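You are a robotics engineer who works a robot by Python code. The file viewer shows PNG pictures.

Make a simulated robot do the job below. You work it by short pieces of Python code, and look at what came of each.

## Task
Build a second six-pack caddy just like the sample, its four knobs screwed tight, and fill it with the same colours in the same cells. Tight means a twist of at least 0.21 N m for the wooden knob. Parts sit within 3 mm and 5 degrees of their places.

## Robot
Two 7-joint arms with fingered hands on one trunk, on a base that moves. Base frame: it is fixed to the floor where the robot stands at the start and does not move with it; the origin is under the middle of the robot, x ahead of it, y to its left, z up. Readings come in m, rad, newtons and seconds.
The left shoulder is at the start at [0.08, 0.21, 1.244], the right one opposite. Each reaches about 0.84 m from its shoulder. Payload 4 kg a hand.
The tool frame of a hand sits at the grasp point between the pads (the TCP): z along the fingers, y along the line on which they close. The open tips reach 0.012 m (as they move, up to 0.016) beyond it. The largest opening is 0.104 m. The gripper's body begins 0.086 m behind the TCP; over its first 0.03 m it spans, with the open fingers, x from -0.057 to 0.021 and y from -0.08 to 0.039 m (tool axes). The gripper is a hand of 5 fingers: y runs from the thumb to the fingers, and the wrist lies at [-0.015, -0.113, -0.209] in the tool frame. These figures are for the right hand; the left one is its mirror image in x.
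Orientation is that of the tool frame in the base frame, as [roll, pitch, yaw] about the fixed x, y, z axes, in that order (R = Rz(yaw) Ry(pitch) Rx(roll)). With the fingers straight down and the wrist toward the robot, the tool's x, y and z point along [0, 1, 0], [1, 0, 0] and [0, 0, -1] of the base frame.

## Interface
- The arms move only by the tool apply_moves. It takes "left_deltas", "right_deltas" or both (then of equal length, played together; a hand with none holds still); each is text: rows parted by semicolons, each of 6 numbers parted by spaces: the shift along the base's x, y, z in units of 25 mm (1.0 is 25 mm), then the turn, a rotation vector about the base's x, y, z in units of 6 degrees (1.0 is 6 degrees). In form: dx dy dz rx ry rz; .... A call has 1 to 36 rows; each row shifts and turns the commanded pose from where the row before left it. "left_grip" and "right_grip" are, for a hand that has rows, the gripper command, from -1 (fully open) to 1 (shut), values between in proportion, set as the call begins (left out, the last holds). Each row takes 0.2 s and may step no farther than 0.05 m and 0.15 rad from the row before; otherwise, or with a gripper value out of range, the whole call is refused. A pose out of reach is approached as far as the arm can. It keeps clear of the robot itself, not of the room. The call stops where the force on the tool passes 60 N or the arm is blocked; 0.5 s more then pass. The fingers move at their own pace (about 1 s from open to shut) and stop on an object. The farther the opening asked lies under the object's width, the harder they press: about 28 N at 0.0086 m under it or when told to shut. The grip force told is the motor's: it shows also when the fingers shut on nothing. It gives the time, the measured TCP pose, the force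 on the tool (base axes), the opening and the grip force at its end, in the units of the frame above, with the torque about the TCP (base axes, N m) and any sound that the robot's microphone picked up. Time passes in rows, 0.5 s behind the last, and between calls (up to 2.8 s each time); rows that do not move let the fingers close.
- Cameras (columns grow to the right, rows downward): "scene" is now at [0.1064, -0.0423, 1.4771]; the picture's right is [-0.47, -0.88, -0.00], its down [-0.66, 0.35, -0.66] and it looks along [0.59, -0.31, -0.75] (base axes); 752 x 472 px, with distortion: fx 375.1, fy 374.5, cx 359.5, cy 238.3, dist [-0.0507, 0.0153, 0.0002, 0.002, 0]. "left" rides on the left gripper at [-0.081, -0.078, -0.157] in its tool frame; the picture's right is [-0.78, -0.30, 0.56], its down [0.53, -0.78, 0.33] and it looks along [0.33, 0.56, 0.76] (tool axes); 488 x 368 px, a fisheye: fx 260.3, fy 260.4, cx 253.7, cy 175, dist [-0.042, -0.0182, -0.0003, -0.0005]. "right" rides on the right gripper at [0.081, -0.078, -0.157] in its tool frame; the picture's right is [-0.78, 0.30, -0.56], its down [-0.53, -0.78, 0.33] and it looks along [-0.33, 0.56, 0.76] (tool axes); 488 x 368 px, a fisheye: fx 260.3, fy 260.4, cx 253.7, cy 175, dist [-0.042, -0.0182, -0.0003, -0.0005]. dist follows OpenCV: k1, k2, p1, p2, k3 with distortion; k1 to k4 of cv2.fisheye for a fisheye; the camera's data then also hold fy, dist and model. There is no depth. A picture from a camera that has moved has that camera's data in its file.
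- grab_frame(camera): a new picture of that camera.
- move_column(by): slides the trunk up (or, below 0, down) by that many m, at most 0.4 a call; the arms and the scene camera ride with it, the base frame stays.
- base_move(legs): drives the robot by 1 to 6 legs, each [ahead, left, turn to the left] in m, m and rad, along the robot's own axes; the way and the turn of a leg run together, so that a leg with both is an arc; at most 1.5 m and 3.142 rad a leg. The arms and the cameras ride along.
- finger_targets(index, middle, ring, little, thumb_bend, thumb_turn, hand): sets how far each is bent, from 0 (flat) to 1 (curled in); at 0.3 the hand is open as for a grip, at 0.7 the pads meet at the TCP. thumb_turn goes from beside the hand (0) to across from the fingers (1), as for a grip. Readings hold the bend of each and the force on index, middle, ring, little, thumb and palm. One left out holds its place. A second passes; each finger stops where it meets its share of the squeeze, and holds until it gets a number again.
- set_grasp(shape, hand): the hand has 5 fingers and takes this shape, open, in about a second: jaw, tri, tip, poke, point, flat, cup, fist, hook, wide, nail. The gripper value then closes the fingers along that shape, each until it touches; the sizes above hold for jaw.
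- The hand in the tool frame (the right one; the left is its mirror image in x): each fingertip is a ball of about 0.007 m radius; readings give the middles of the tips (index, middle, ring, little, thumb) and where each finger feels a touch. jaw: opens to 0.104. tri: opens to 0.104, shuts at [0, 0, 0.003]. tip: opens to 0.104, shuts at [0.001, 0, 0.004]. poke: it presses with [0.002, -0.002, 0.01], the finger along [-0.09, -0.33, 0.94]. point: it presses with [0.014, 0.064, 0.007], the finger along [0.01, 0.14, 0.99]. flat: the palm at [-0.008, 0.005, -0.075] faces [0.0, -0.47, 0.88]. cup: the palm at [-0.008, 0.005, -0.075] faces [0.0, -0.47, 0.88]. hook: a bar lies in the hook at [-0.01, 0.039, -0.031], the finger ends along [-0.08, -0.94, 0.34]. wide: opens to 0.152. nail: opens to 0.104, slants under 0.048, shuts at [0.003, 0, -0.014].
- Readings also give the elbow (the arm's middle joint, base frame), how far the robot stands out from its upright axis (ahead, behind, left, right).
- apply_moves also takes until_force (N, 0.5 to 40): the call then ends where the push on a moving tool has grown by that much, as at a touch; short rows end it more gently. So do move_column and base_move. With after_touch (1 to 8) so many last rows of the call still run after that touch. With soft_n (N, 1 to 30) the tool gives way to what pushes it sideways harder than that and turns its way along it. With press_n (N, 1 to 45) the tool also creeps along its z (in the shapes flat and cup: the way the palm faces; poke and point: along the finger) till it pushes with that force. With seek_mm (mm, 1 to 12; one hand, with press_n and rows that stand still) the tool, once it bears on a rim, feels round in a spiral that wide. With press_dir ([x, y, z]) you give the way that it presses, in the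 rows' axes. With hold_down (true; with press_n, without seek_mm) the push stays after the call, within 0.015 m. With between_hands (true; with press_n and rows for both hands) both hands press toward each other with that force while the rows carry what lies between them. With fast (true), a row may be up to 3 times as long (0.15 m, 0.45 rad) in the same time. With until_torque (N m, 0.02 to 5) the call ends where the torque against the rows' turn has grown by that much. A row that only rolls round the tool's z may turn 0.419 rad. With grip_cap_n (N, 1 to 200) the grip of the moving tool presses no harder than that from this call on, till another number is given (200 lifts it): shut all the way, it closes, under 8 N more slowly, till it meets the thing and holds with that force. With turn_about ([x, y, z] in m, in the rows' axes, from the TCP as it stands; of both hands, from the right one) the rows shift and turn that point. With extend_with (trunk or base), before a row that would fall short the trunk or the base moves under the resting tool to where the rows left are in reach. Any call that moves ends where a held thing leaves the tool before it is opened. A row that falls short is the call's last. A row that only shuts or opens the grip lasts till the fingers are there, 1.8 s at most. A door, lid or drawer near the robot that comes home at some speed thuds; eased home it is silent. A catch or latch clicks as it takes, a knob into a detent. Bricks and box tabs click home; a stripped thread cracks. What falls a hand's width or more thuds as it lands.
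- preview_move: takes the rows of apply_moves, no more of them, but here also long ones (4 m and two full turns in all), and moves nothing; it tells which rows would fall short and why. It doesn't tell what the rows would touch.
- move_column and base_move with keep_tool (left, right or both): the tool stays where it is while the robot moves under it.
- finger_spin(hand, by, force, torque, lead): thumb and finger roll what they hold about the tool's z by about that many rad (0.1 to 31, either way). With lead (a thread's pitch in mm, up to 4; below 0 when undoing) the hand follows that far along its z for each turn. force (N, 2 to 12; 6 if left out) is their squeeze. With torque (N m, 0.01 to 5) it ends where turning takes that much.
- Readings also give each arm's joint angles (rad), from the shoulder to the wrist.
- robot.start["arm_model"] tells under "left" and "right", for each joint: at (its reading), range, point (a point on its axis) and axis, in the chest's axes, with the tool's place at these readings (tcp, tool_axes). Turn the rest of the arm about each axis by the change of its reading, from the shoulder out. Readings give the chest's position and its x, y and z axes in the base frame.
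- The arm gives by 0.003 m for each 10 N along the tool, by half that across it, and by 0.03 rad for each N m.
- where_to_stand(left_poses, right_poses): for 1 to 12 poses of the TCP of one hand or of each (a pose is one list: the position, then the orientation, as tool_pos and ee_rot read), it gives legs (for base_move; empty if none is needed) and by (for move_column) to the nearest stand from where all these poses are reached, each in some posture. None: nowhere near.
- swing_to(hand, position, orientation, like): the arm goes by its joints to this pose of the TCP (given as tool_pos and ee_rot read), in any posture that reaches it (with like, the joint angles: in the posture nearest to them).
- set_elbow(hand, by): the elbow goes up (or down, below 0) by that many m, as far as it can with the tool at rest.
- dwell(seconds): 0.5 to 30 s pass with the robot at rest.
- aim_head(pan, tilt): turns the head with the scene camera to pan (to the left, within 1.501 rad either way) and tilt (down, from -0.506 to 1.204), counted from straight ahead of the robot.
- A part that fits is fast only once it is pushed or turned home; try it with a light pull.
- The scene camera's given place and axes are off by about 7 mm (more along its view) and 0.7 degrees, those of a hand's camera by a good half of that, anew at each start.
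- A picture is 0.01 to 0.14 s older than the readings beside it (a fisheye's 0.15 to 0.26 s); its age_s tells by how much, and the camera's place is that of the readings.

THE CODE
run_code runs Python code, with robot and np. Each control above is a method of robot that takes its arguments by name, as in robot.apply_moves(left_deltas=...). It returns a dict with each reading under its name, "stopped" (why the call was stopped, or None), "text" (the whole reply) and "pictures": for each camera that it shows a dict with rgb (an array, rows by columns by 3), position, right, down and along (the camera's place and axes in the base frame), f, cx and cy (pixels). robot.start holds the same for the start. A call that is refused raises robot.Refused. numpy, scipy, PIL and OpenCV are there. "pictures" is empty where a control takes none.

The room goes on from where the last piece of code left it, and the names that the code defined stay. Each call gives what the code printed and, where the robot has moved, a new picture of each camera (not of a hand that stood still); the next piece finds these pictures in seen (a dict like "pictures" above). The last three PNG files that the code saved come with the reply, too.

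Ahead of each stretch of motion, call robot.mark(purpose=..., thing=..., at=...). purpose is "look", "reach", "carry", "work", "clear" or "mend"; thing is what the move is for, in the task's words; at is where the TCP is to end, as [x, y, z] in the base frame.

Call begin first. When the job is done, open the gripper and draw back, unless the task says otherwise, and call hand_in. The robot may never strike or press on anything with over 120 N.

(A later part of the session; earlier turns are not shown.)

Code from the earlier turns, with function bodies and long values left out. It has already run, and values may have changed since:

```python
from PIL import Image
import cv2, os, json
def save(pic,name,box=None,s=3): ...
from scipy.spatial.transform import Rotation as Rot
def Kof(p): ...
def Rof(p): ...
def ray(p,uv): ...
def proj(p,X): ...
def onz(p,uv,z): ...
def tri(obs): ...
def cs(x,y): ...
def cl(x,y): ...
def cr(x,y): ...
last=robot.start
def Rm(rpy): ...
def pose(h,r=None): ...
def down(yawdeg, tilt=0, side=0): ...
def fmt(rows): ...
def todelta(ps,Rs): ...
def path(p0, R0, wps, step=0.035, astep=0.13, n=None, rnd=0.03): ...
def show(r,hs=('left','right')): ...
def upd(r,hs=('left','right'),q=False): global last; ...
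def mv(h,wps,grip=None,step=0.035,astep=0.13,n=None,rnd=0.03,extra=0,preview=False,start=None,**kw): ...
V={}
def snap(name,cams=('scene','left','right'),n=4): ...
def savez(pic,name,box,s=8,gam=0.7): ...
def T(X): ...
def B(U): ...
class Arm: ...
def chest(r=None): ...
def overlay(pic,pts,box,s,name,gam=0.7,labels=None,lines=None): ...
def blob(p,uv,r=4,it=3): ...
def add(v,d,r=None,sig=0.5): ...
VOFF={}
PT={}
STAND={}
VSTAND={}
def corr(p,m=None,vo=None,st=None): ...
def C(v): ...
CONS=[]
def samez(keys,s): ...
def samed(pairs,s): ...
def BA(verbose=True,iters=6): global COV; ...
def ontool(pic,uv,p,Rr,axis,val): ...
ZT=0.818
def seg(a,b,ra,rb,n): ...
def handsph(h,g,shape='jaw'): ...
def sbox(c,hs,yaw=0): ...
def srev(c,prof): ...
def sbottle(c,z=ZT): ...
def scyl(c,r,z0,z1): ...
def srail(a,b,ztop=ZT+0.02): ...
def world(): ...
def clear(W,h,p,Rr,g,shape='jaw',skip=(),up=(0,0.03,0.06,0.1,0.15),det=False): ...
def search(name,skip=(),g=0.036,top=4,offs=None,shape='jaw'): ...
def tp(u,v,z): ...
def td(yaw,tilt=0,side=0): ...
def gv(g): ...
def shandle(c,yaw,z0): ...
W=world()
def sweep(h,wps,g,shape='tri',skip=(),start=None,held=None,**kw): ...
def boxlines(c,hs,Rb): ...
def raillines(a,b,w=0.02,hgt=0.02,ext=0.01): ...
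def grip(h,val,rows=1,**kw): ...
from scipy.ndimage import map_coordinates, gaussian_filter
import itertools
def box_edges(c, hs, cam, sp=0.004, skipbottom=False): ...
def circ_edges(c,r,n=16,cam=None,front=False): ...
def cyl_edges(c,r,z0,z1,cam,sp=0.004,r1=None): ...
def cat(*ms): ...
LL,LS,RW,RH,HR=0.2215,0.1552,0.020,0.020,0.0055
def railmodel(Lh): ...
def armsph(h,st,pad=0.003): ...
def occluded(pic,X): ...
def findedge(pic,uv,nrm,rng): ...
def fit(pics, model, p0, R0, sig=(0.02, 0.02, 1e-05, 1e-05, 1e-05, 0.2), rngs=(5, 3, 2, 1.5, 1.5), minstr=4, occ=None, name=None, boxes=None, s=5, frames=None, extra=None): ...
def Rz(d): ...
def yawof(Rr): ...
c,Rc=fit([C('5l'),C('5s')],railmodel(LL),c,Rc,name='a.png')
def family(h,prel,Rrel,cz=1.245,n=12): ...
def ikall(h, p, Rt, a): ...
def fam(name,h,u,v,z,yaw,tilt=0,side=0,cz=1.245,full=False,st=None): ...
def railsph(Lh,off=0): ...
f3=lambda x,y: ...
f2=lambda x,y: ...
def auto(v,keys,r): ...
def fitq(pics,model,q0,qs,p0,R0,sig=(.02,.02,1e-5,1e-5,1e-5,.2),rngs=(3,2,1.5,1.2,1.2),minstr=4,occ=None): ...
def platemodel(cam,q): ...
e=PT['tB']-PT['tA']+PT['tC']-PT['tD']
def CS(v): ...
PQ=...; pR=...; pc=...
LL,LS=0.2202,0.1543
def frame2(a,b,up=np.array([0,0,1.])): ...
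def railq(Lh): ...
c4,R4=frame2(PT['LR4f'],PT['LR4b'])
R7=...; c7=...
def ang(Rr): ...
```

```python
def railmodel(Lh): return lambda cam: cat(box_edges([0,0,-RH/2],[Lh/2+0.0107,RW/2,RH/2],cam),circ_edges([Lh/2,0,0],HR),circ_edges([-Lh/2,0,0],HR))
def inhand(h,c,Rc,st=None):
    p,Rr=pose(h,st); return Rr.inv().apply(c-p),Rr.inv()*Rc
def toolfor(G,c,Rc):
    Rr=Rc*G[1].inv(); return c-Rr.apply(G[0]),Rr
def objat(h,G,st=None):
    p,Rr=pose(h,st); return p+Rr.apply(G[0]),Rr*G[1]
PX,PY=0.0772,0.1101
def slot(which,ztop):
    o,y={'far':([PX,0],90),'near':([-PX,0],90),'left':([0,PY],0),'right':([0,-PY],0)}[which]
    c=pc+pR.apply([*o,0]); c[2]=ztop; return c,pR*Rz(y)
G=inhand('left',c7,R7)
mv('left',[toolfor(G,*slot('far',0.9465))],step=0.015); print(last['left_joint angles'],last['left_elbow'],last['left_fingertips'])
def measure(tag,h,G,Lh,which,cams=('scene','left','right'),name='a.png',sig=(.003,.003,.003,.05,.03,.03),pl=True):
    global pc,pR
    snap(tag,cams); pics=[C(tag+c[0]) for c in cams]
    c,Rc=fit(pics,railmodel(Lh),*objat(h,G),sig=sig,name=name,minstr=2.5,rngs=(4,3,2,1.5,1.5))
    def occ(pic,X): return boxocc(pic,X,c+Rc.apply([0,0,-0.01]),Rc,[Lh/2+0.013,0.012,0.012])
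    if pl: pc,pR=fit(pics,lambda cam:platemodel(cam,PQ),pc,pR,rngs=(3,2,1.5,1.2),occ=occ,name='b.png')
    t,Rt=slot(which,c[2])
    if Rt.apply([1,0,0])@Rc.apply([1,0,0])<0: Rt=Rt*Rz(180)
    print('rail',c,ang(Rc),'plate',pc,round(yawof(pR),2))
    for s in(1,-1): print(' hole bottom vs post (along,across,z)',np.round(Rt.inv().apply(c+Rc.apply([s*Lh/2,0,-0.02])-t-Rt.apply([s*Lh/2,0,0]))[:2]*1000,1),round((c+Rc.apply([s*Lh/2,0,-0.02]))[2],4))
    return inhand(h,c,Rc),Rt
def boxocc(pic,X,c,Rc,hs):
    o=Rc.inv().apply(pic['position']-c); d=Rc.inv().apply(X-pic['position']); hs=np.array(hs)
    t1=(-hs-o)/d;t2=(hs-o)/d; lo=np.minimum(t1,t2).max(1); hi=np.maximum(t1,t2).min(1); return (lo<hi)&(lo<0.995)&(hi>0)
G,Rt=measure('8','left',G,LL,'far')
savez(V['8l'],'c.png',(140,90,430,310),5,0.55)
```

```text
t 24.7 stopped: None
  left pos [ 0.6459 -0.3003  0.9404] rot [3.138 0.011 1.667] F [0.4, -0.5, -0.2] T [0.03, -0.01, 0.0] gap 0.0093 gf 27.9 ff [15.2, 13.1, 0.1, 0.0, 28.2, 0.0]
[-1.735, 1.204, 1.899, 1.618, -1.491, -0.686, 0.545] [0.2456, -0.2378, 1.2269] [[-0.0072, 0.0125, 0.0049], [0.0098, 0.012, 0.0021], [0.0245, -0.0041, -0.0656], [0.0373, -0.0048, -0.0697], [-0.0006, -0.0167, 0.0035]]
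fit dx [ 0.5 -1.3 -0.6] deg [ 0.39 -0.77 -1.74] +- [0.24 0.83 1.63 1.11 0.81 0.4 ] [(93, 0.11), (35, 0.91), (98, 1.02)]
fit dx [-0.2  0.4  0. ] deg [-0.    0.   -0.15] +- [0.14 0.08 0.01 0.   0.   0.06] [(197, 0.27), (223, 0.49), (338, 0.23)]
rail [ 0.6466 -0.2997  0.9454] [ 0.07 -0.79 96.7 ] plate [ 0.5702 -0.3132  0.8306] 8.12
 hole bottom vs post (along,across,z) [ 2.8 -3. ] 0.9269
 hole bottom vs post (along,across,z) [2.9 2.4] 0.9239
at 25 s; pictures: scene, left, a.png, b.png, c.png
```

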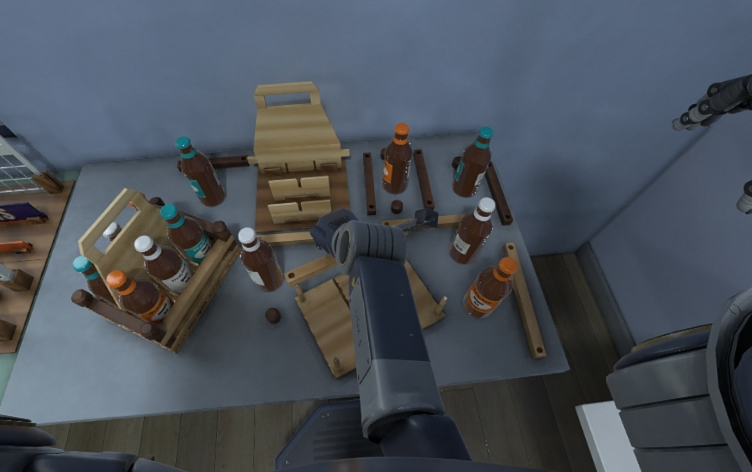

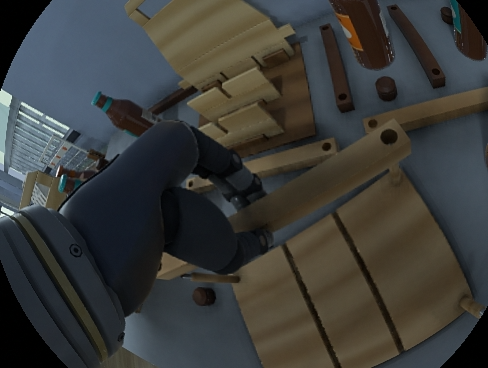

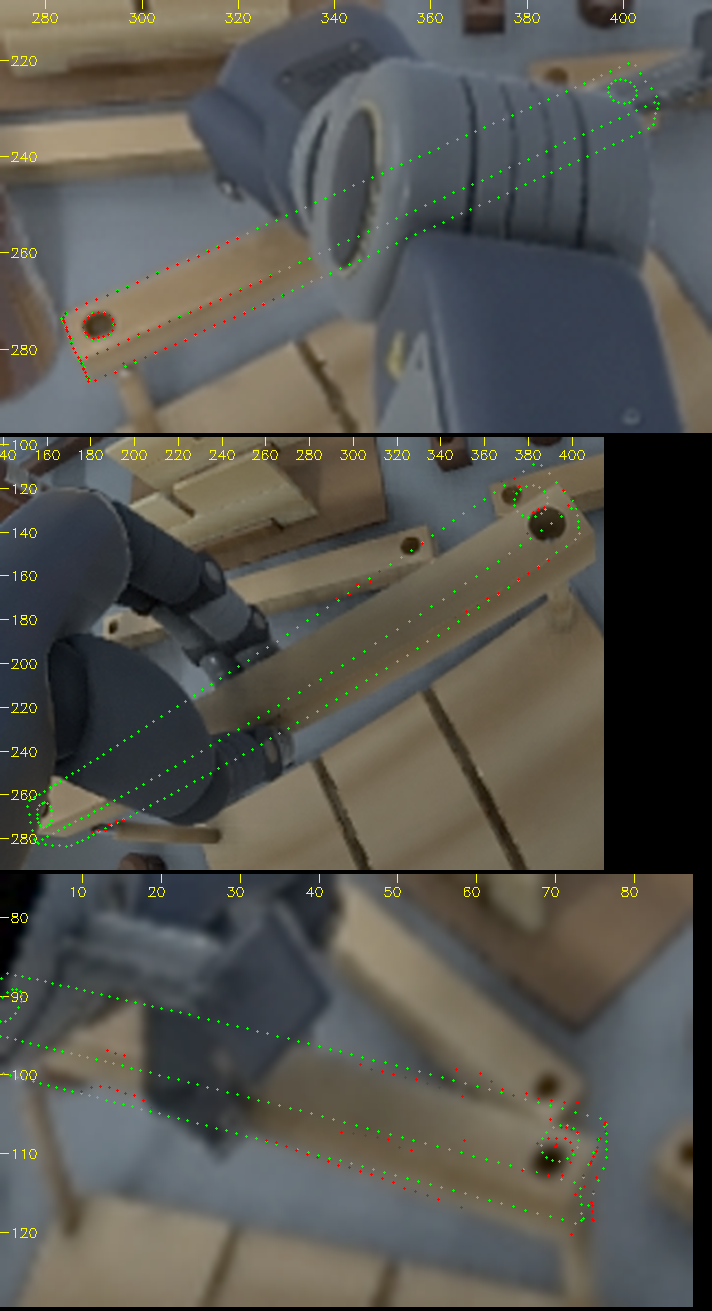

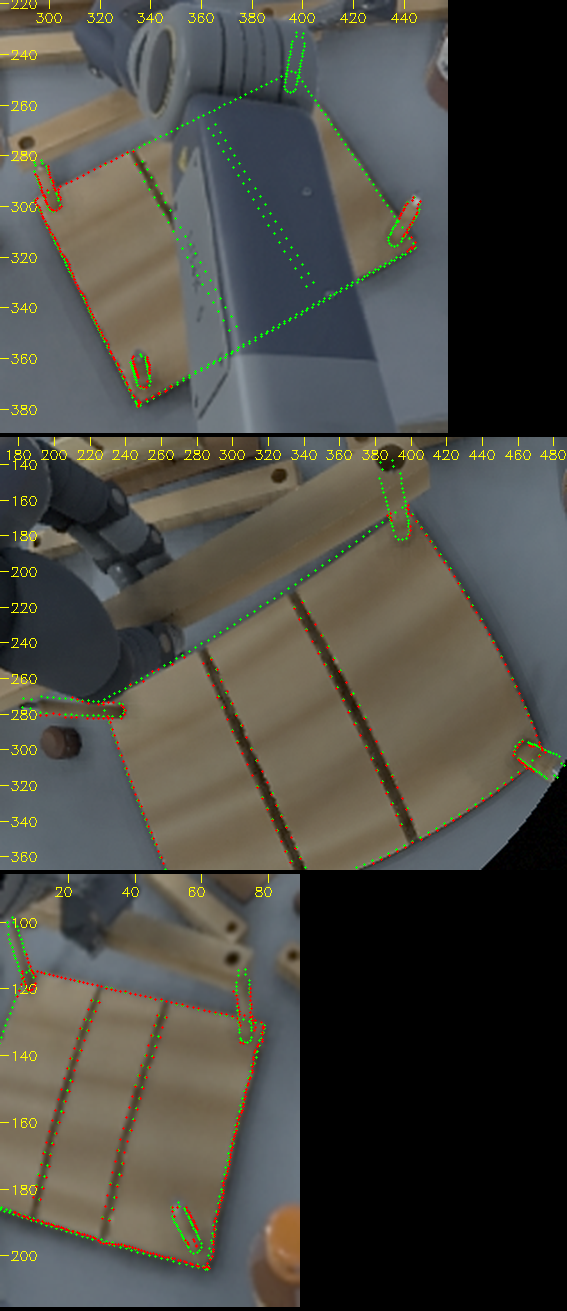

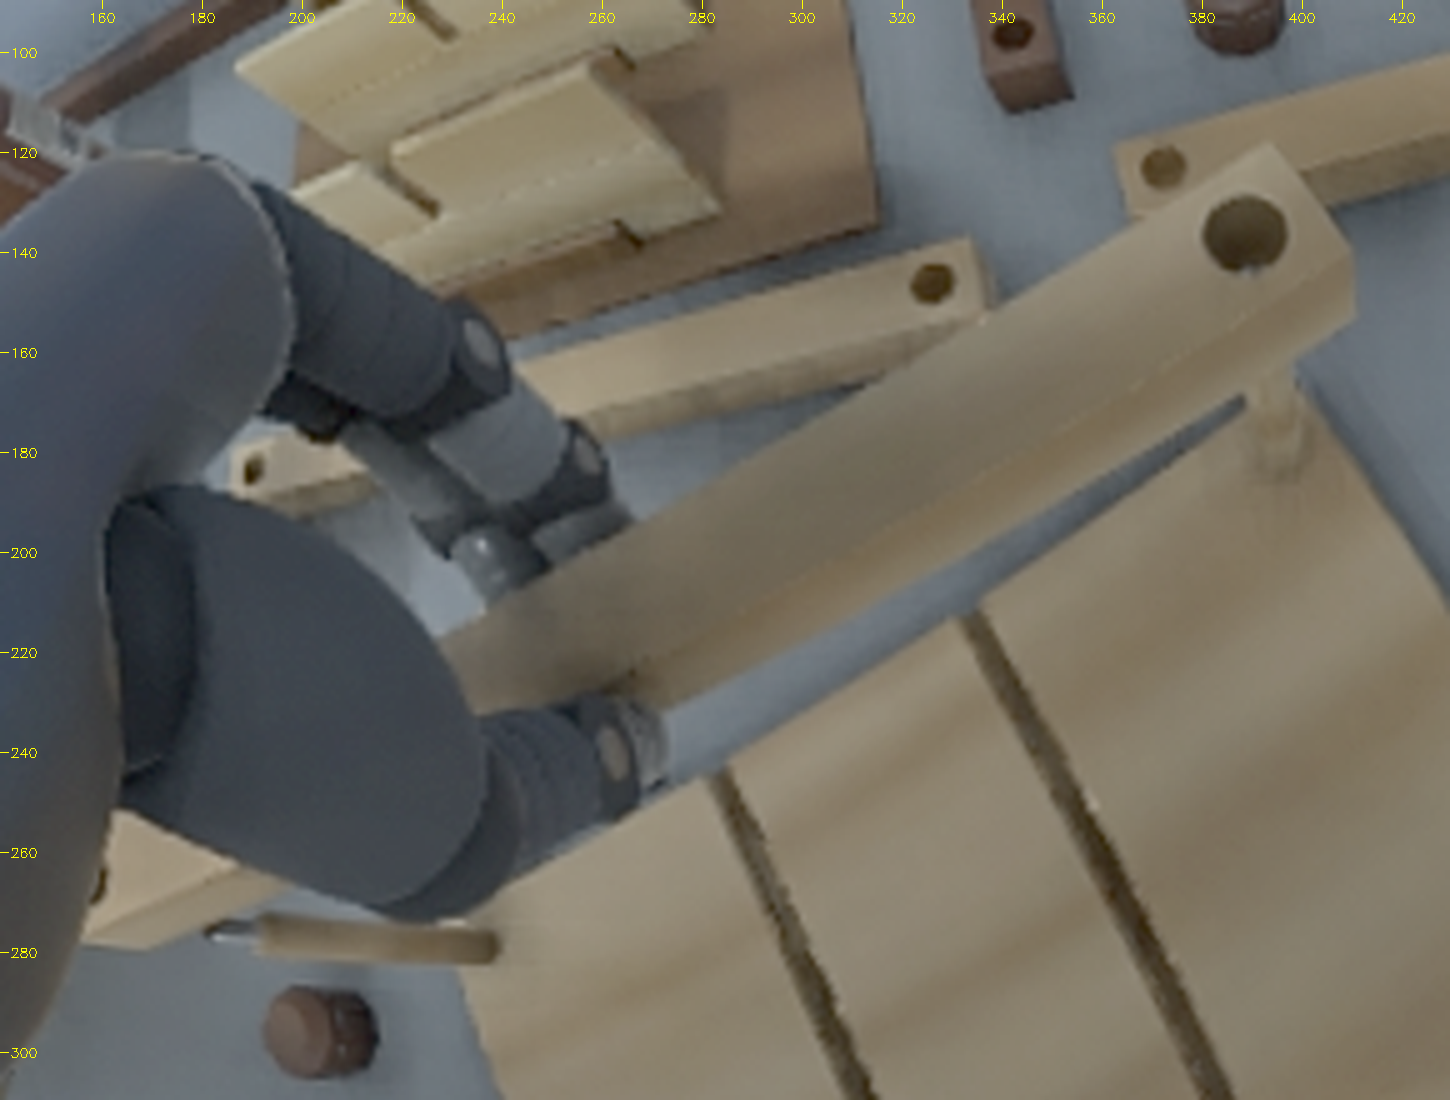

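```python
uv=np.array([388.5,136.3])
for i in range(4):
    r=robot.grab_frame(camera='left'); p=r['pictures']['left']; uv=blob(p,uv,12,5); print(uv,p['age_s'])
    if i<3:
        upd(robot.dwell(seconds=0.5),q=True); print(last['t'],last['left_finger forces'],last['left_fingertips'][:2],last['left_fingertips'][4],last['left_finger_gap'],last['left_bend'])
```

```text
[388.6216 136.5717] 0.204
25.2 [11.9, 13.2, 0.1, 0.0, 25.0, 0.1] [[-0.0096, 0.0112, 0.0043], [0.0091, 0.0115, 0.005]] [-0.0012, -0.014, 0.0023] 0.0077 [0.65, 0.66, 1.0, 1.0, 0.64, 1.0]
[390.1395 133.8977] 0.213
25.7 [13.5, 14.9, 0.0, 0.0, 28.3, 0.0] [[-0.0108, 0.0108, 0.0053], [0.011, 0.0133, 0.0043]] [0.0019, -0.0134, 0.0017] 0.0084 [0.66, 0.66, 1.0, 1.0, 0.64, 1.0]
[396.2    140.4096] 0.221
26.2 [12.7, 13.7, 0.0, 0.0, 26.5, 0.0] [[-0.0096, 0.0112, 0.0048], [0.0074, 0.0121, 0.0038]] [-0.0001, -0.0141, 0.002] 0.0084 [0.65, 0.66, 1.0, 1.0, 0.64, 1.0]
[385.4739 130.011 ] 0.23
at 26 s; pictures: scene
```

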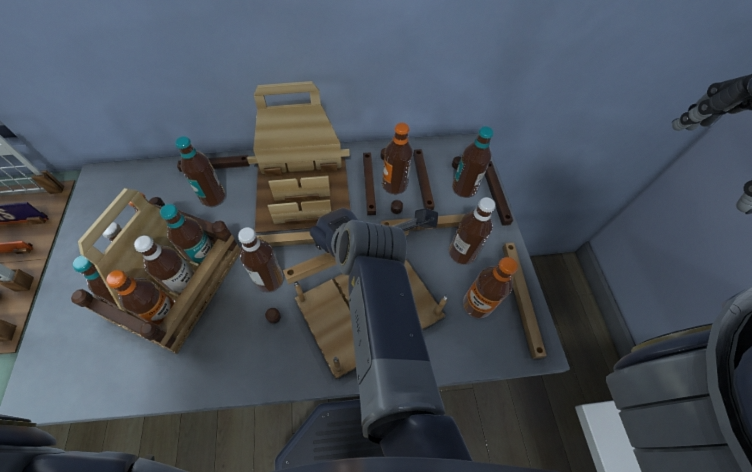

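```python
def watch(h,uv,n=3,r_=12):
    for i in range(n+1):
        p=robot.grab_frame(camera=h)['pictures'][h]; uv=blob(p,uv,r_,6); print(uv.round(1),last['t'],last[h+'_finger forces'],last[h+'_fingertips'][:2],last[h+'_fingertips'][4],last[h+'_finger_gap'])
        if i<n: upd(robot.dwell(seconds=0.5),q=True)
    return uv
upd(robot.apply_moves(left_deltas='0 0 0 0 0 0; 0 0 0 0 0 0',grip_cap_n=10),('left',))
uv=watch('left',uv,2)
```

```text
t 27.7 stopped: None
  left pos [ 0.646  -0.3008  0.9408] rot [3.139 0.009 1.667] F [-0.1, 1.0, -0.7] T [0.02, 0.01, -0.01] gap 0.0114 gf 10.2 ff [6.2, 4.1, 0.0, 0.1, 10.2, 0.0]
[382.9 126.4] 27.7 [6.2, 4.1, 0.0, 0.1, 10.2, 0.0] [[-0.0096, 0.0112, 0.0048], [0.0095, 0.0131, 0.0036]] [-0.0008, -0.0158, 0.003] 0.0114
[384.1 128.6] 28.2 [5.8, 4.1, 0.0, 0.0, 9.9, 0.0] [[-0.0096, 0.0112, 0.0048], [0.0095, 0.0131, 0.0036]] [0.0002, -0.0161, 0.003] 0.0108
[384.7 129.6] 28.7 [5.7, 4.2, 0.1, 0.1, 9.7, 0.0] [[-0.0096, 0.0112, 0.0048], [0.0095, 0.0131, 0.0036]] [0.0002, -0.0161, 0.003] 0.0108
at 29 s; pictures: scene
```

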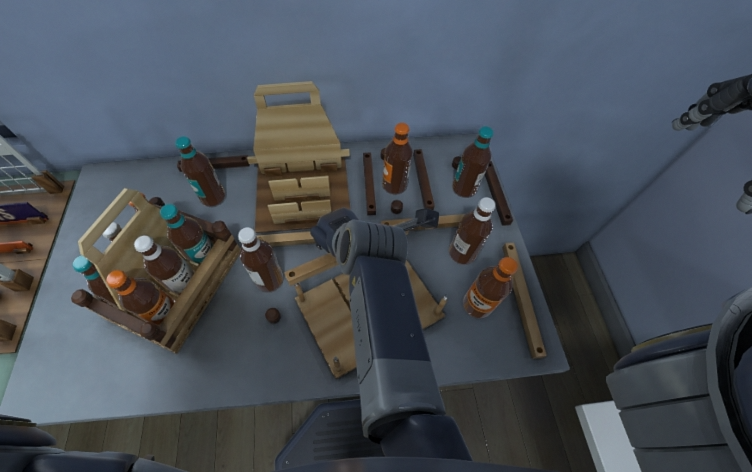

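```python
def holeinit(pic,h,c,Rc,Lh):
    tcp=pose(h,pic['state'])[0]; hs=[c+Rc.apply([s*Lh/2,0,0]) for s in(1,-1)]; X=min(hs,key=lambda x:np.linalg.norm(x-pic['position']))
    uv0=proj(pic,X); rad=260*HR/np.linalg.norm(X-pic['position']); g=pic['rgb'].astype(float).mean(2); best=None
    an=np.arange(16)*np.pi/8; cs_=np.c_[np.cos(an),np.sin(an)]
    for dx in np.arange(-14,14.1,1):
        for dy in np.arange(-14,14.1,1):
            q=uv0+[dx,dy]; a=q+cs_*rad*0.7; b=q+cs_*rad*1.3
            d=map_coordinates(g,[b[:,1],b[:,0]],order=1)-map_coordinates(g,[a[:,1],a[:,0]],order=1); s=np.percentile(d,25)
            if best is None or s>best[0]: best=(s,q)
    Y=onz(pic,best[1],X[2]); a=X-tcp;b=Y-tcp; dth=np.arctan2(np.cross(a,b)[2],a[:2]@b[:2]); Rr=Rot.from_euler('z',dth)
    c=tcp+Rr.apply(c-tcp); X=tcp+Rr.apply(a); return c+(Y-X),Rr*Rc
def measure(tag,h,G,Lh,which,cams=('scene','left','right'),name='a.png',sig=(.003,.003,.003,.05,.03,.03),pl=True,n=3,plname=None,plocc=None):
    global pc,pR,RC
    snap(tag,cams,n); pics=[C(tag+c[0]) for c in cams]
    c,Rc=holeinit(C(tag+h[0]),h,*objat(h,G),Lh)
    c,Rc=fit(pics,railmodel(Lh),c,Rc,sig=sig,name=name,minstr=2.5,rngs=(4,3,2,1.5,1.5))
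    def occ(pic,X): return boxocc(pic,X,c+Rc.apply([0,0,-0.01]),Rc,[Lh/2+0.013,0.012,0.012])|(plocc(pic,X) if plocc else False)
    if pl: pc,pR=fit(pics,CADDY,pc,pR,rngs=(3,2,1.5,1.2),occ=occ,name=plname)
    t,Rt=slot(which,c[2])
    if Rt.apply([1,0,0])@Rc.apply([1,0,0])<0: Rt=Rt*Rz(180)
    print('rail',c,ang(Rc),'plate',pc,round(yawof(pR),2))
    for s in(1,-1): print(' hole bottom vs post (along,across,z)',np.round(Rt.inv().apply(c+Rc.apply([s*Lh/2,0,-0.02])-t-Rt.apply([s*Lh/2,0,0]))[:2]*1000,1),round((c+Rc.apply([s*Lh/2,0,-0.02]))[2],4))
    RC=(c,Rc); return inhand(h,c,Rc),Rt
CADDY=lambda cam:platemodel(cam,PQ)
G,Rt=measure('9','left',G,LL,'far')
savez(V['9l'],'c.png',(140,90,430,310),5,0.55)
```

```text
fit dx [-0.4 -0.8  0.9] deg [ 0.18  0.53 -1.33] +- [0.19 0.64 1.25 0.64 0.65 0.32] [(93, 0.12), (111, 0.27), (111, 0.18)]
fit dx [ 0.4 -0.3  0. ] deg [ 0.   -0.    0.13] +- [0.1  0.08 0.01 0.   0.   0.04] [(202, 0.2), (263, 0.42), (333, 0.2)]
rail [ 0.6469 -0.3012  0.9466] [ 0.32 -0.25 95.68] plate [ 0.5706 -0.3134  0.8306] 8.24
 hole bottom vs post (along,across,z) [ 1.1 -4.9] 0.927
 hole bottom vs post (along,across,z) [1.3 5. ] 0.9261
at 29 s; pictures: a.png, c.png
```

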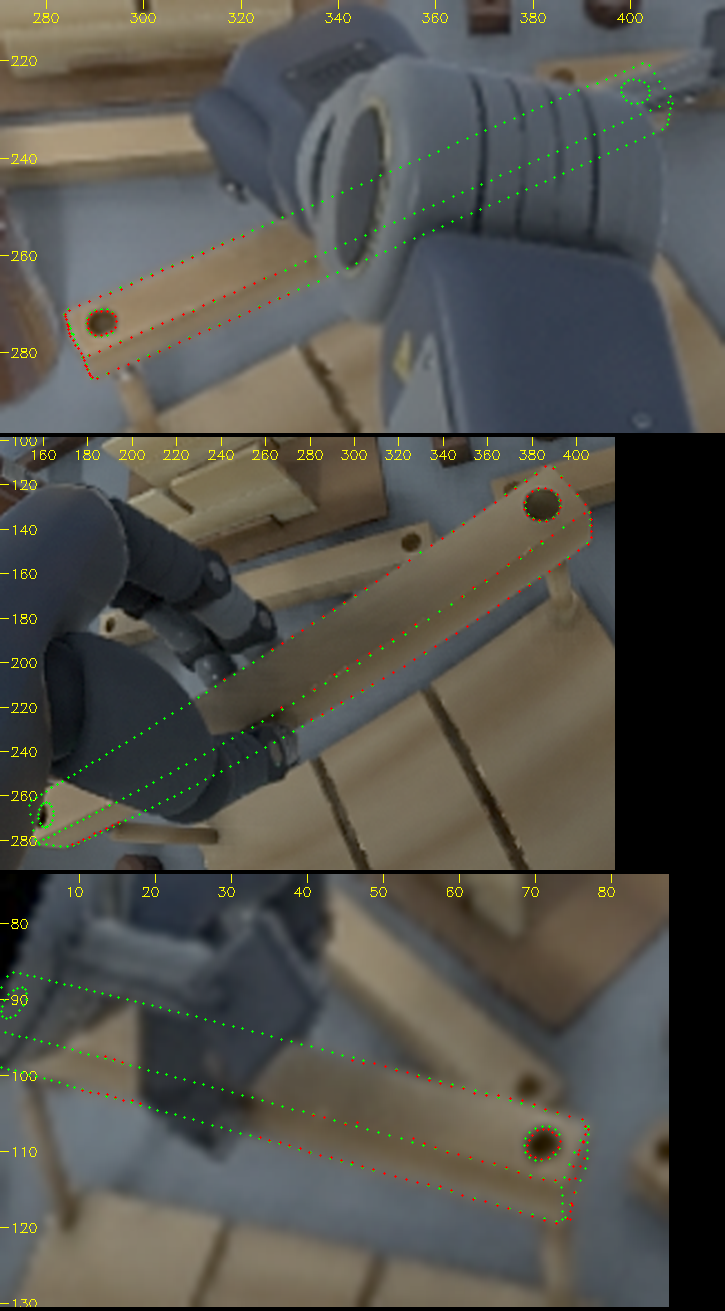

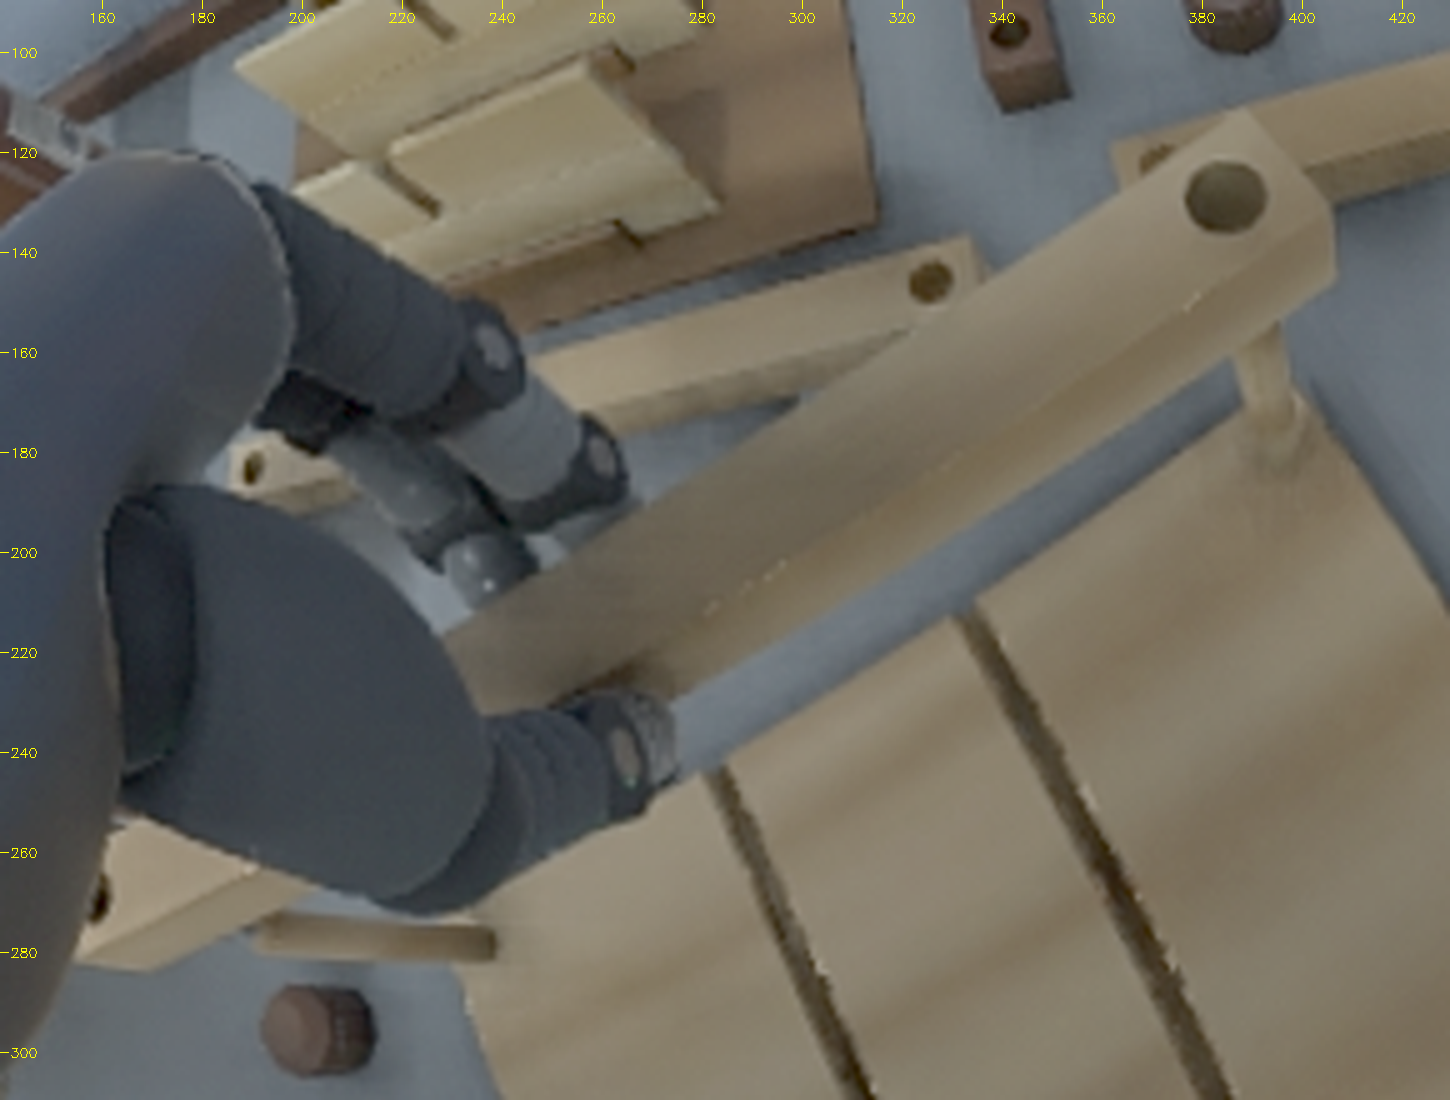

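```python
mv('left',[toolfor(G,*slot('far',0.9455))],n=2)
G,Rt=measure('10','left',G,LL,'far')
```

```text
t 29.4 stopped: None
  left pos [ 0.6476 -0.303   0.9419] rot [3.133 0.016 1.706] F [0.6, -0.6, -0.3] T [0.04, -0.01, -0.01] gap 0.0108 gf 10.0 ff [5.7, 4.2, 0.0, 0.0, 9.7, 0.0]
fit dx [-1.3  1.3 -1.5] deg [ 0.16 -0.27  1.19] +- [0.19 0.46 0.87 0.64 0.44 0.21] [(94, 0.1), (115, 0.18), (119, 0.32)]
fit dx [ 0.1 -0.6 -0. ] deg [-0.   -0.    0.15] +- [0.13 0.09 0.01 0.   0.   0.06] [(201, 0.16), (201, 0.66), (348, 0.26)]
rail [ 0.6478 -0.3038  0.9463] [ 0.14 -0.23 97.95] plate [ 0.5709 -0.314   0.8306] 8.4
 hole bottom vs post (along,across,z) [-1.  -1.3] 0.9267
 hole bottom vs post (along,across,z) [-1.   0.5] 0.9258
at 29 s; pictures: scene, a.png
```

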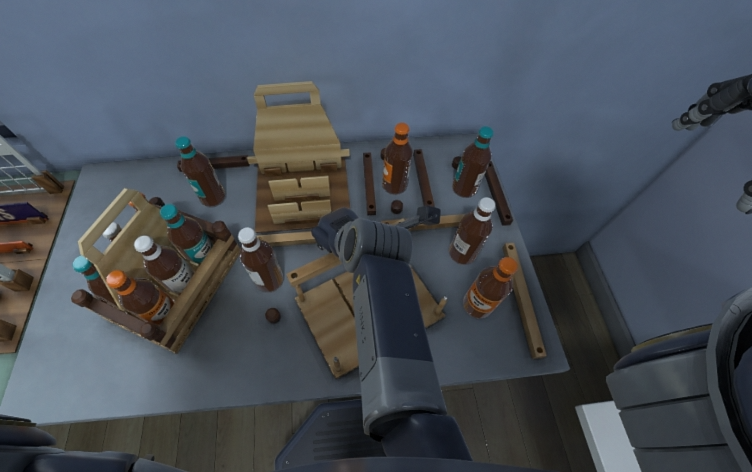

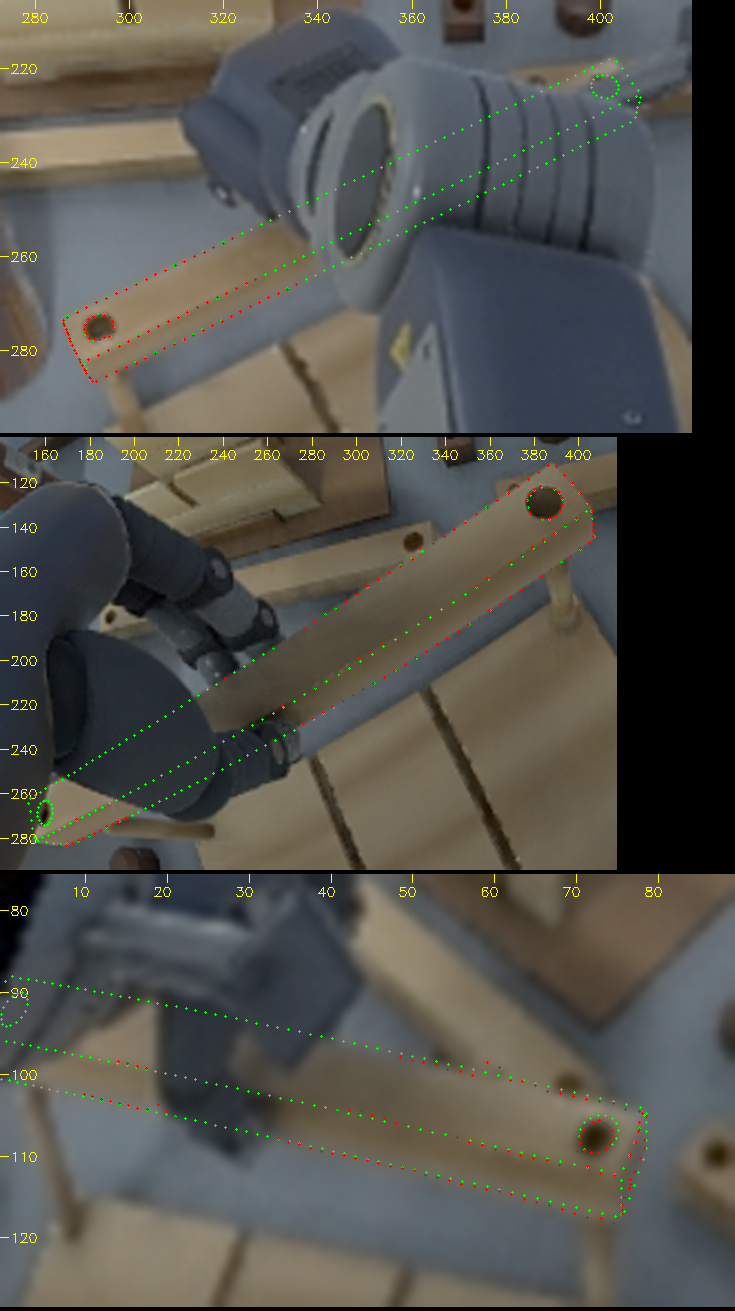

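```python
def jfit(pics,objs,rngs=(4,3,2,1.5,1.2),minstr=3,name=None,vs=None,quiet=False,showobj=None,H_=1300):
    # objs: dicts model,p,R,sig,occ(optional list of boxes in own frame that hide other things)
    no=len(objs);nv=len(pics); x=np.zeros(6*(no+nv))
    sg=np.concatenate([o['sig'] for o in objs]+[vs or ([.001]*3+[.002]*3 if p['cam']=='scene' else [.0008]*3+[.003]*3) for p in pics])
    def op(x,i): o=objs[i];y=x[6*i:6*i+6]; return o['p']+o['R'].apply(y[:3]),o['R']*Rot.from_rotvec(y[3:])
    def vp(x,j): return corr(pics[j],x[6*(no+j):6*(no+j)+6])
    for pic in pics:
        if 'g' not in pic: pic['g']=gaussian_filter(pic['rgb'].astype(float),(0.5,0.5,0))
    for rng in rngs:
        D=[]
        for j in range(nv):
            pic=vp(x,j)
            for i,o in enumerate(objs):
                if o['model'] is None: continue
                p,Rr=op(x,i); P,Tn=o['model'](Rr.inv().apply(pic['position']-p)); X=p+Rr.apply(P); uv=proj(pic,X); t=proj(pic,X+Rr.apply(Tn)*1e-3)-uv
                t/=np.linalg.norm(t,axis=1,keepdims=True)+1e-12; n=np.c_[-t[:,1],t[:,0]]; Hh,Ww=pic['rgb'].shape[:2]
                ok=(uv[:,0]>3)&(uv[:,0]<Ww-4)&(uv[:,1]>3)&(uv[:,1]<Hh-4)&~occluded(pic,X)&((X-pic['position'])@pic['along']>0.02)
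                if pic['model']=='fisheye': ok&=np.hypot(uv[:,0]-pic['cx'],uv[:,1]-pic['cy'])<255
                for k,o2 in enumerate(objs):
                    p2,R2=op(x,k); pad=-0.0008 if k==i else 0.0015
                    for bc,bh in o2.get('occ',[]): ok&=~boxocc(pic,X,p2+R2.apply(bc),R2,np.array(bh)+pad)
                off,st=findedge(pic,uv,n,rng); vis=ok.copy(); ok&=st>minstr
                if ok.any(): D.append((j,i,P[ok],(uv+off[:,None]*n)[ok],n[ok],np.minimum(st[ok],20)/20*o.get('w',1),P[vis]))
        def r1(x,d): p,Rr=op(x,d[1]); return ((proj(vp(x,d[0]),p+Rr.apply(d[2]))-d[3])*d[4]).sum(1)
        for it in range(4):
            H=np.diag(1/sg**2); g=x/sg**2
            for d in D:
                e=r1(x,d); idx=list(range(6*d[1],6*d[1]+6))+list(range(6*(no+d[0]),6*(no+d[0])+6)); J=[]
                for k in idx: y=x.copy();y[k]+=1e-6;J.append((r1(y,d)-e)/1e-6)
                J=np.array(J).T; w=d[5]/(1+(e/max(0.35,rng*0.25))**2)/0.8**2; H[np.ix_(idx,idx)]+=J.T@(J*w[:,None]); g[idx]+=J.T@(w*e)
            x=x-np.linalg.solve(H,g)
    if not quiet:
        sd=np.sqrt(np.diag(np.linalg.inv(H)))*np.tile([1e3,1e3,1e3,57.3,57.3,57.3],no+nv); xx=x*np.tile([1e3,1e3,1e3,57.3,57.3,57.3],no+nv)
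        for i in range(no):
            if objs[i]['model'] is not None: print(' obj',i,'dx',xx[6*i:6*i+6].round(1),'sd',sd[6*i:6*i+6].round(1),[(pics[d[0]]['cam'][0],len(d[2]),round(float(np.median(np.abs(r1(x,d)))),2)) for d in D if d[1]==i])
    if name:
        ims=[];js=sorted({d[0] for d in D if showobj is None or d[1] in showobj})
        for j in js:
            pic=vp(x,j); ds=[d for d in D if d[0]==j]; f=lambda d:proj(pic,op(x,d[1])[0]+op(x,d[1])[1].apply(d[6]))
            uv=np.vstack([f(d) for d in ds if showobj is None or d[1] in showobj]); Hh,Ww=pic['rgb'].shape[:2]
            lo=np.maximum(uv.min(0)-12,0).astype(int); hi=np.minimum(uv.max(0)+12,[Ww,Hh]).astype(int); box=(lo[0],lo[1],max(hi[0],lo[0]+10),max(hi[1],lo[1]+10))
            s_=min(10,1200/(box[2]-box[0]),(H_/len(js))/(box[3]-box[1])); savez(pic,name,box,s_,0.6); a=np.array(Image.open(name))
            for d in ds:
                for q in f(d): cv2.circle(a,tuple(np.round((q-lo+.5)*s_-.5).astype(int).tolist()),1,(0,255,0),-1)
                for q in d[3]: cv2.circle(a,tuple(np.round((q-lo+.5)*s_-.5).astype(int).tolist()),1,(255,0,0),-1)
            ims.append(a)
        w=max(a.shape[1] for a in ims); Image.fromarray(np.vstack([np.pad(a,((0,4),(0,w-a.shape[1]),(0,0))) for a in ims])).save(name)
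    global JV; JV=[vp(x,j) for j in range(nv)]
    return [op(x,i) for i in range(no)]
BOXES=[([0,0,-PQ[2]/2],[PQ[0],PQ[1],PQ[2]/2])]; PARTS=[]   # parts already on the caddy, in the plate's frame
def caddymodel(cam): return cat(platemodel(cam,PQ),*[box_edges(c,h,cam,0.005) for c,h in PARTS])
def caddyobj(s=0.002): return dict(model=caddymodel,p=pc,R=pR,sig=[s,s,1e-5,1e-5,1e-5,s*8],occ=BOXES+PARTS)
def railobj(c,Rc,Lh,sig): return dict(model=railmodel(Lh),p=c,R=Rc,sig=list(sig),occ=[([0,0,-0.01],[Lh/2+0.0107,0.01,0.01])])
def bottleocc(): return [dict(model=None,p=np.r_[PT[k][:2],ZT],R=Rot.identity(),sig=[1e-5]*6,occ=[([0,0,0.07],[.027,.027,.07]),([0,0,0.16],[.016,.016,.03])]) for k in('bO1','bO2','bT1','bT2','bW1','bW2') if k in W]
def measure(tag,h,G,Lh,which,cams=('scene','left','right'),name='a.png',sig=(.003,.003,.003,.05,.03,.03),n=3,new=True,init=True,s=0.002):
    global pc,pR,RC,OFF
    if new: snap(tag,cams,n)
    pics=[C(tag+c[0]) for c in cams]; c,Rc=objat(h,G)
    if init: c,Rc=holeinit(C(tag+h[0]),h,c,Rc,Lh)
    o=jfit(pics,[railobj(c,Rc,Lh,sig),caddyobj(s)]+bottleocc(),name=name,showobj=[0]); (c,Rc),(pc,pR)=o[:2]
    t,Rt=slot(which,c[2])
    if Rt.apply([1,0,0])@Rc.apply([1,0,0])<0: Rt=Rt*Rz(180)
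    print('rail',c,ang(Rc),'plate',pc,round(yawof(pR),2)); OFF=[]
    for s in(1,-1):
        OFF.append(Rt.inv().apply(c+Rc.apply([s*Lh/2,0,-0.02])-t-Rt.apply([s*Lh/2,0,0]))[:2]); print(' hole bottom vs post (along,across,z)',np.round(OFF[-1]*1000,1),round((c+Rc.apply([s*Lh/2,0,-0.02]))[2],4))
    RC=(c,Rc); return inhand(h,c,Rc),Rt
ZT=0.8188
G,Rt=measure('10','left',G,LL,'far',new=False)
```

```text
obj 0 dx [-0.9  0.5 -0.2  0.5 -0.7 -0.3] sd [0.7 0.8 0.9 0.8 0.4 0.2] [('s', 93, 0.16), ('l', 113, 0.14), ('r', 117, 0.24)]
 obj 1 dx [ 0.3 -0.7  0.   0.  -0.   0.3] sd [0.7 0.7 0.  0.  0.  0.1] [('s', 204, 0.17), ('l', 270, 0.24), ('r', 352, 0.24)]
rail [ 0.6474 -0.3041  0.9461] [ 0.61 -0.95 97.88] plate [ 0.5713 -0.3147  0.8306] 8.66
 hole bottom vs post (along,across,z) [-0.7 -0.9] 0.9279
 hole bottom vs post (along,across,z) [-0.7  2. ] 0.9242
at 29 s; pictures: a.png
```

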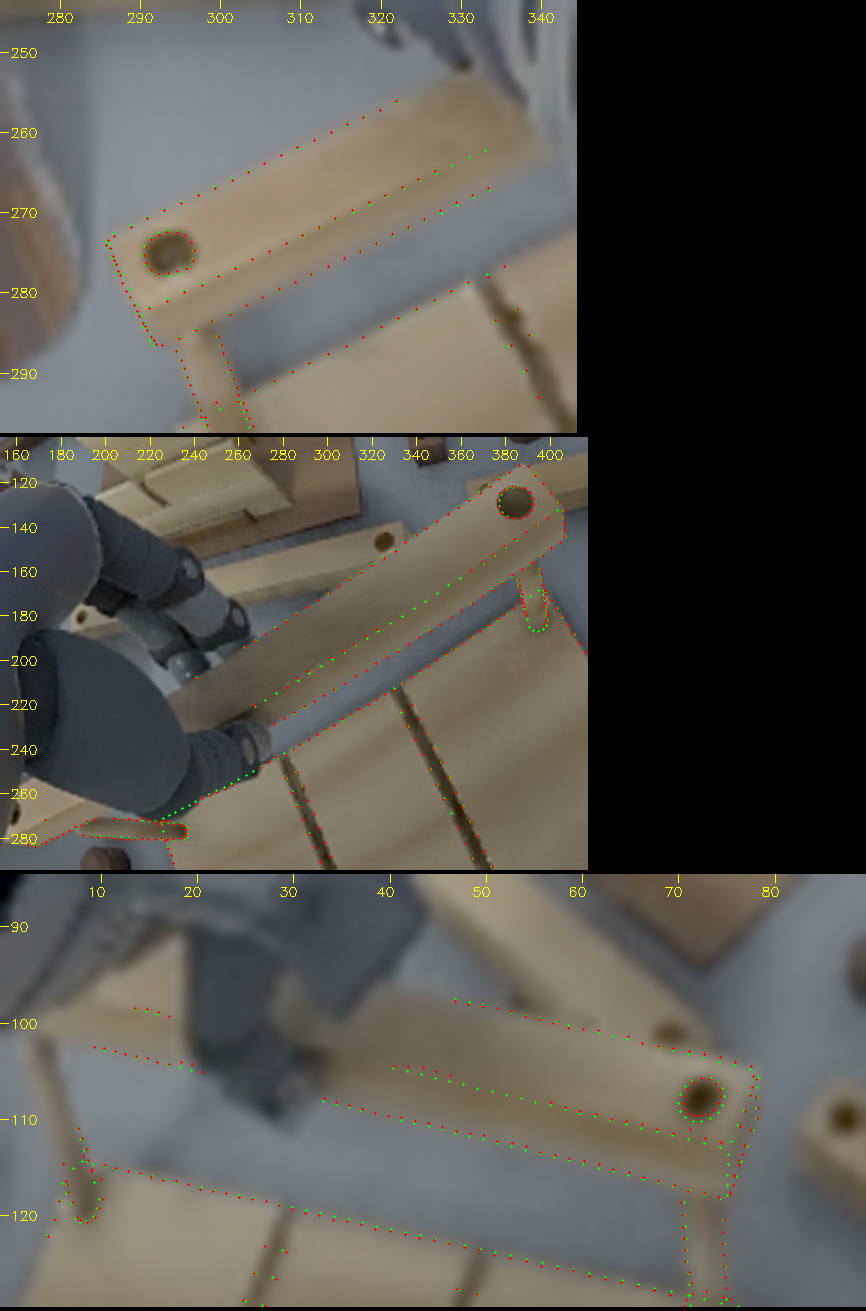

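```python
def rows_to(h,plist):
    p0,R0=pose(h); return fmt(todelta([p0]+[w[0] for w in plist],[R0]+[w[1] for w in plist]))
def lower(h,first,zend,dz=0.005,uf=4,slow=0,**kw):
    p,Rr=first; zs=[]; z=p[2]
    while z>zend+1e-6:
        z=max(zend,z-(0.0025 if len(zs)<slow else dz)); zs.append(z)
    return upd(robot.apply_moves(**{h+'_deltas':rows_to(h,[first]+[(np.r_[p[:2],z],Rr) for z in zs])},until_force=uf,**kw),(h,))
t,Rt=slot('far',0.9455); Rt=Rt*Rot.from_euler('y',-0.4,degrees=True)*Rz(-0.15)
f=toolfor(G,t,Rt)
r=lower('left',f,f[0][2]-(0.9455-0.8506)-0.002,slow=4)
print(objat('left',G)[0],last['text'][-400:])
snap('11'); savez(V['11l'],'c.png',(140,90,430,310),5,0.55)
```

```text
t 34.3 stopped: None
  left pos [ 0.6455 -0.3013  0.8446] rot [3.124 0.021 1.714] F [-0.8, 0.0, 3.4] T [-0.03, -0.01, 0.02] gap 0.0104 gf 9.8 ff [5.8, 4.1, 0.0, 0.0, 10.4, 0.1]
[ 0.6453 -0.3024  0.8488] 6]
right_elbow: [0.1901, -0.6474, 1.1956]
left joints allow a turn about the tool's z of: [0.0, -2.094]
trunk travel left (down, up): [-0.704, 0.136]
robot x, y, heading: [0.2447, -0.1669, -0.255]
stands out: [0.467, 0.27, 0.287, 0.546]
chest position: [0.2483, -0.1712, 1.3299]
chest axes: [[0.9666, -0.2562, -0.0009], [0.2562, 0.9666, 0.002], [0.0004, -0.0022, 1.0]]
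head pan, tilt: [-0.099, 1.049]
at 34 s; pictures: scene, left, c.png
```

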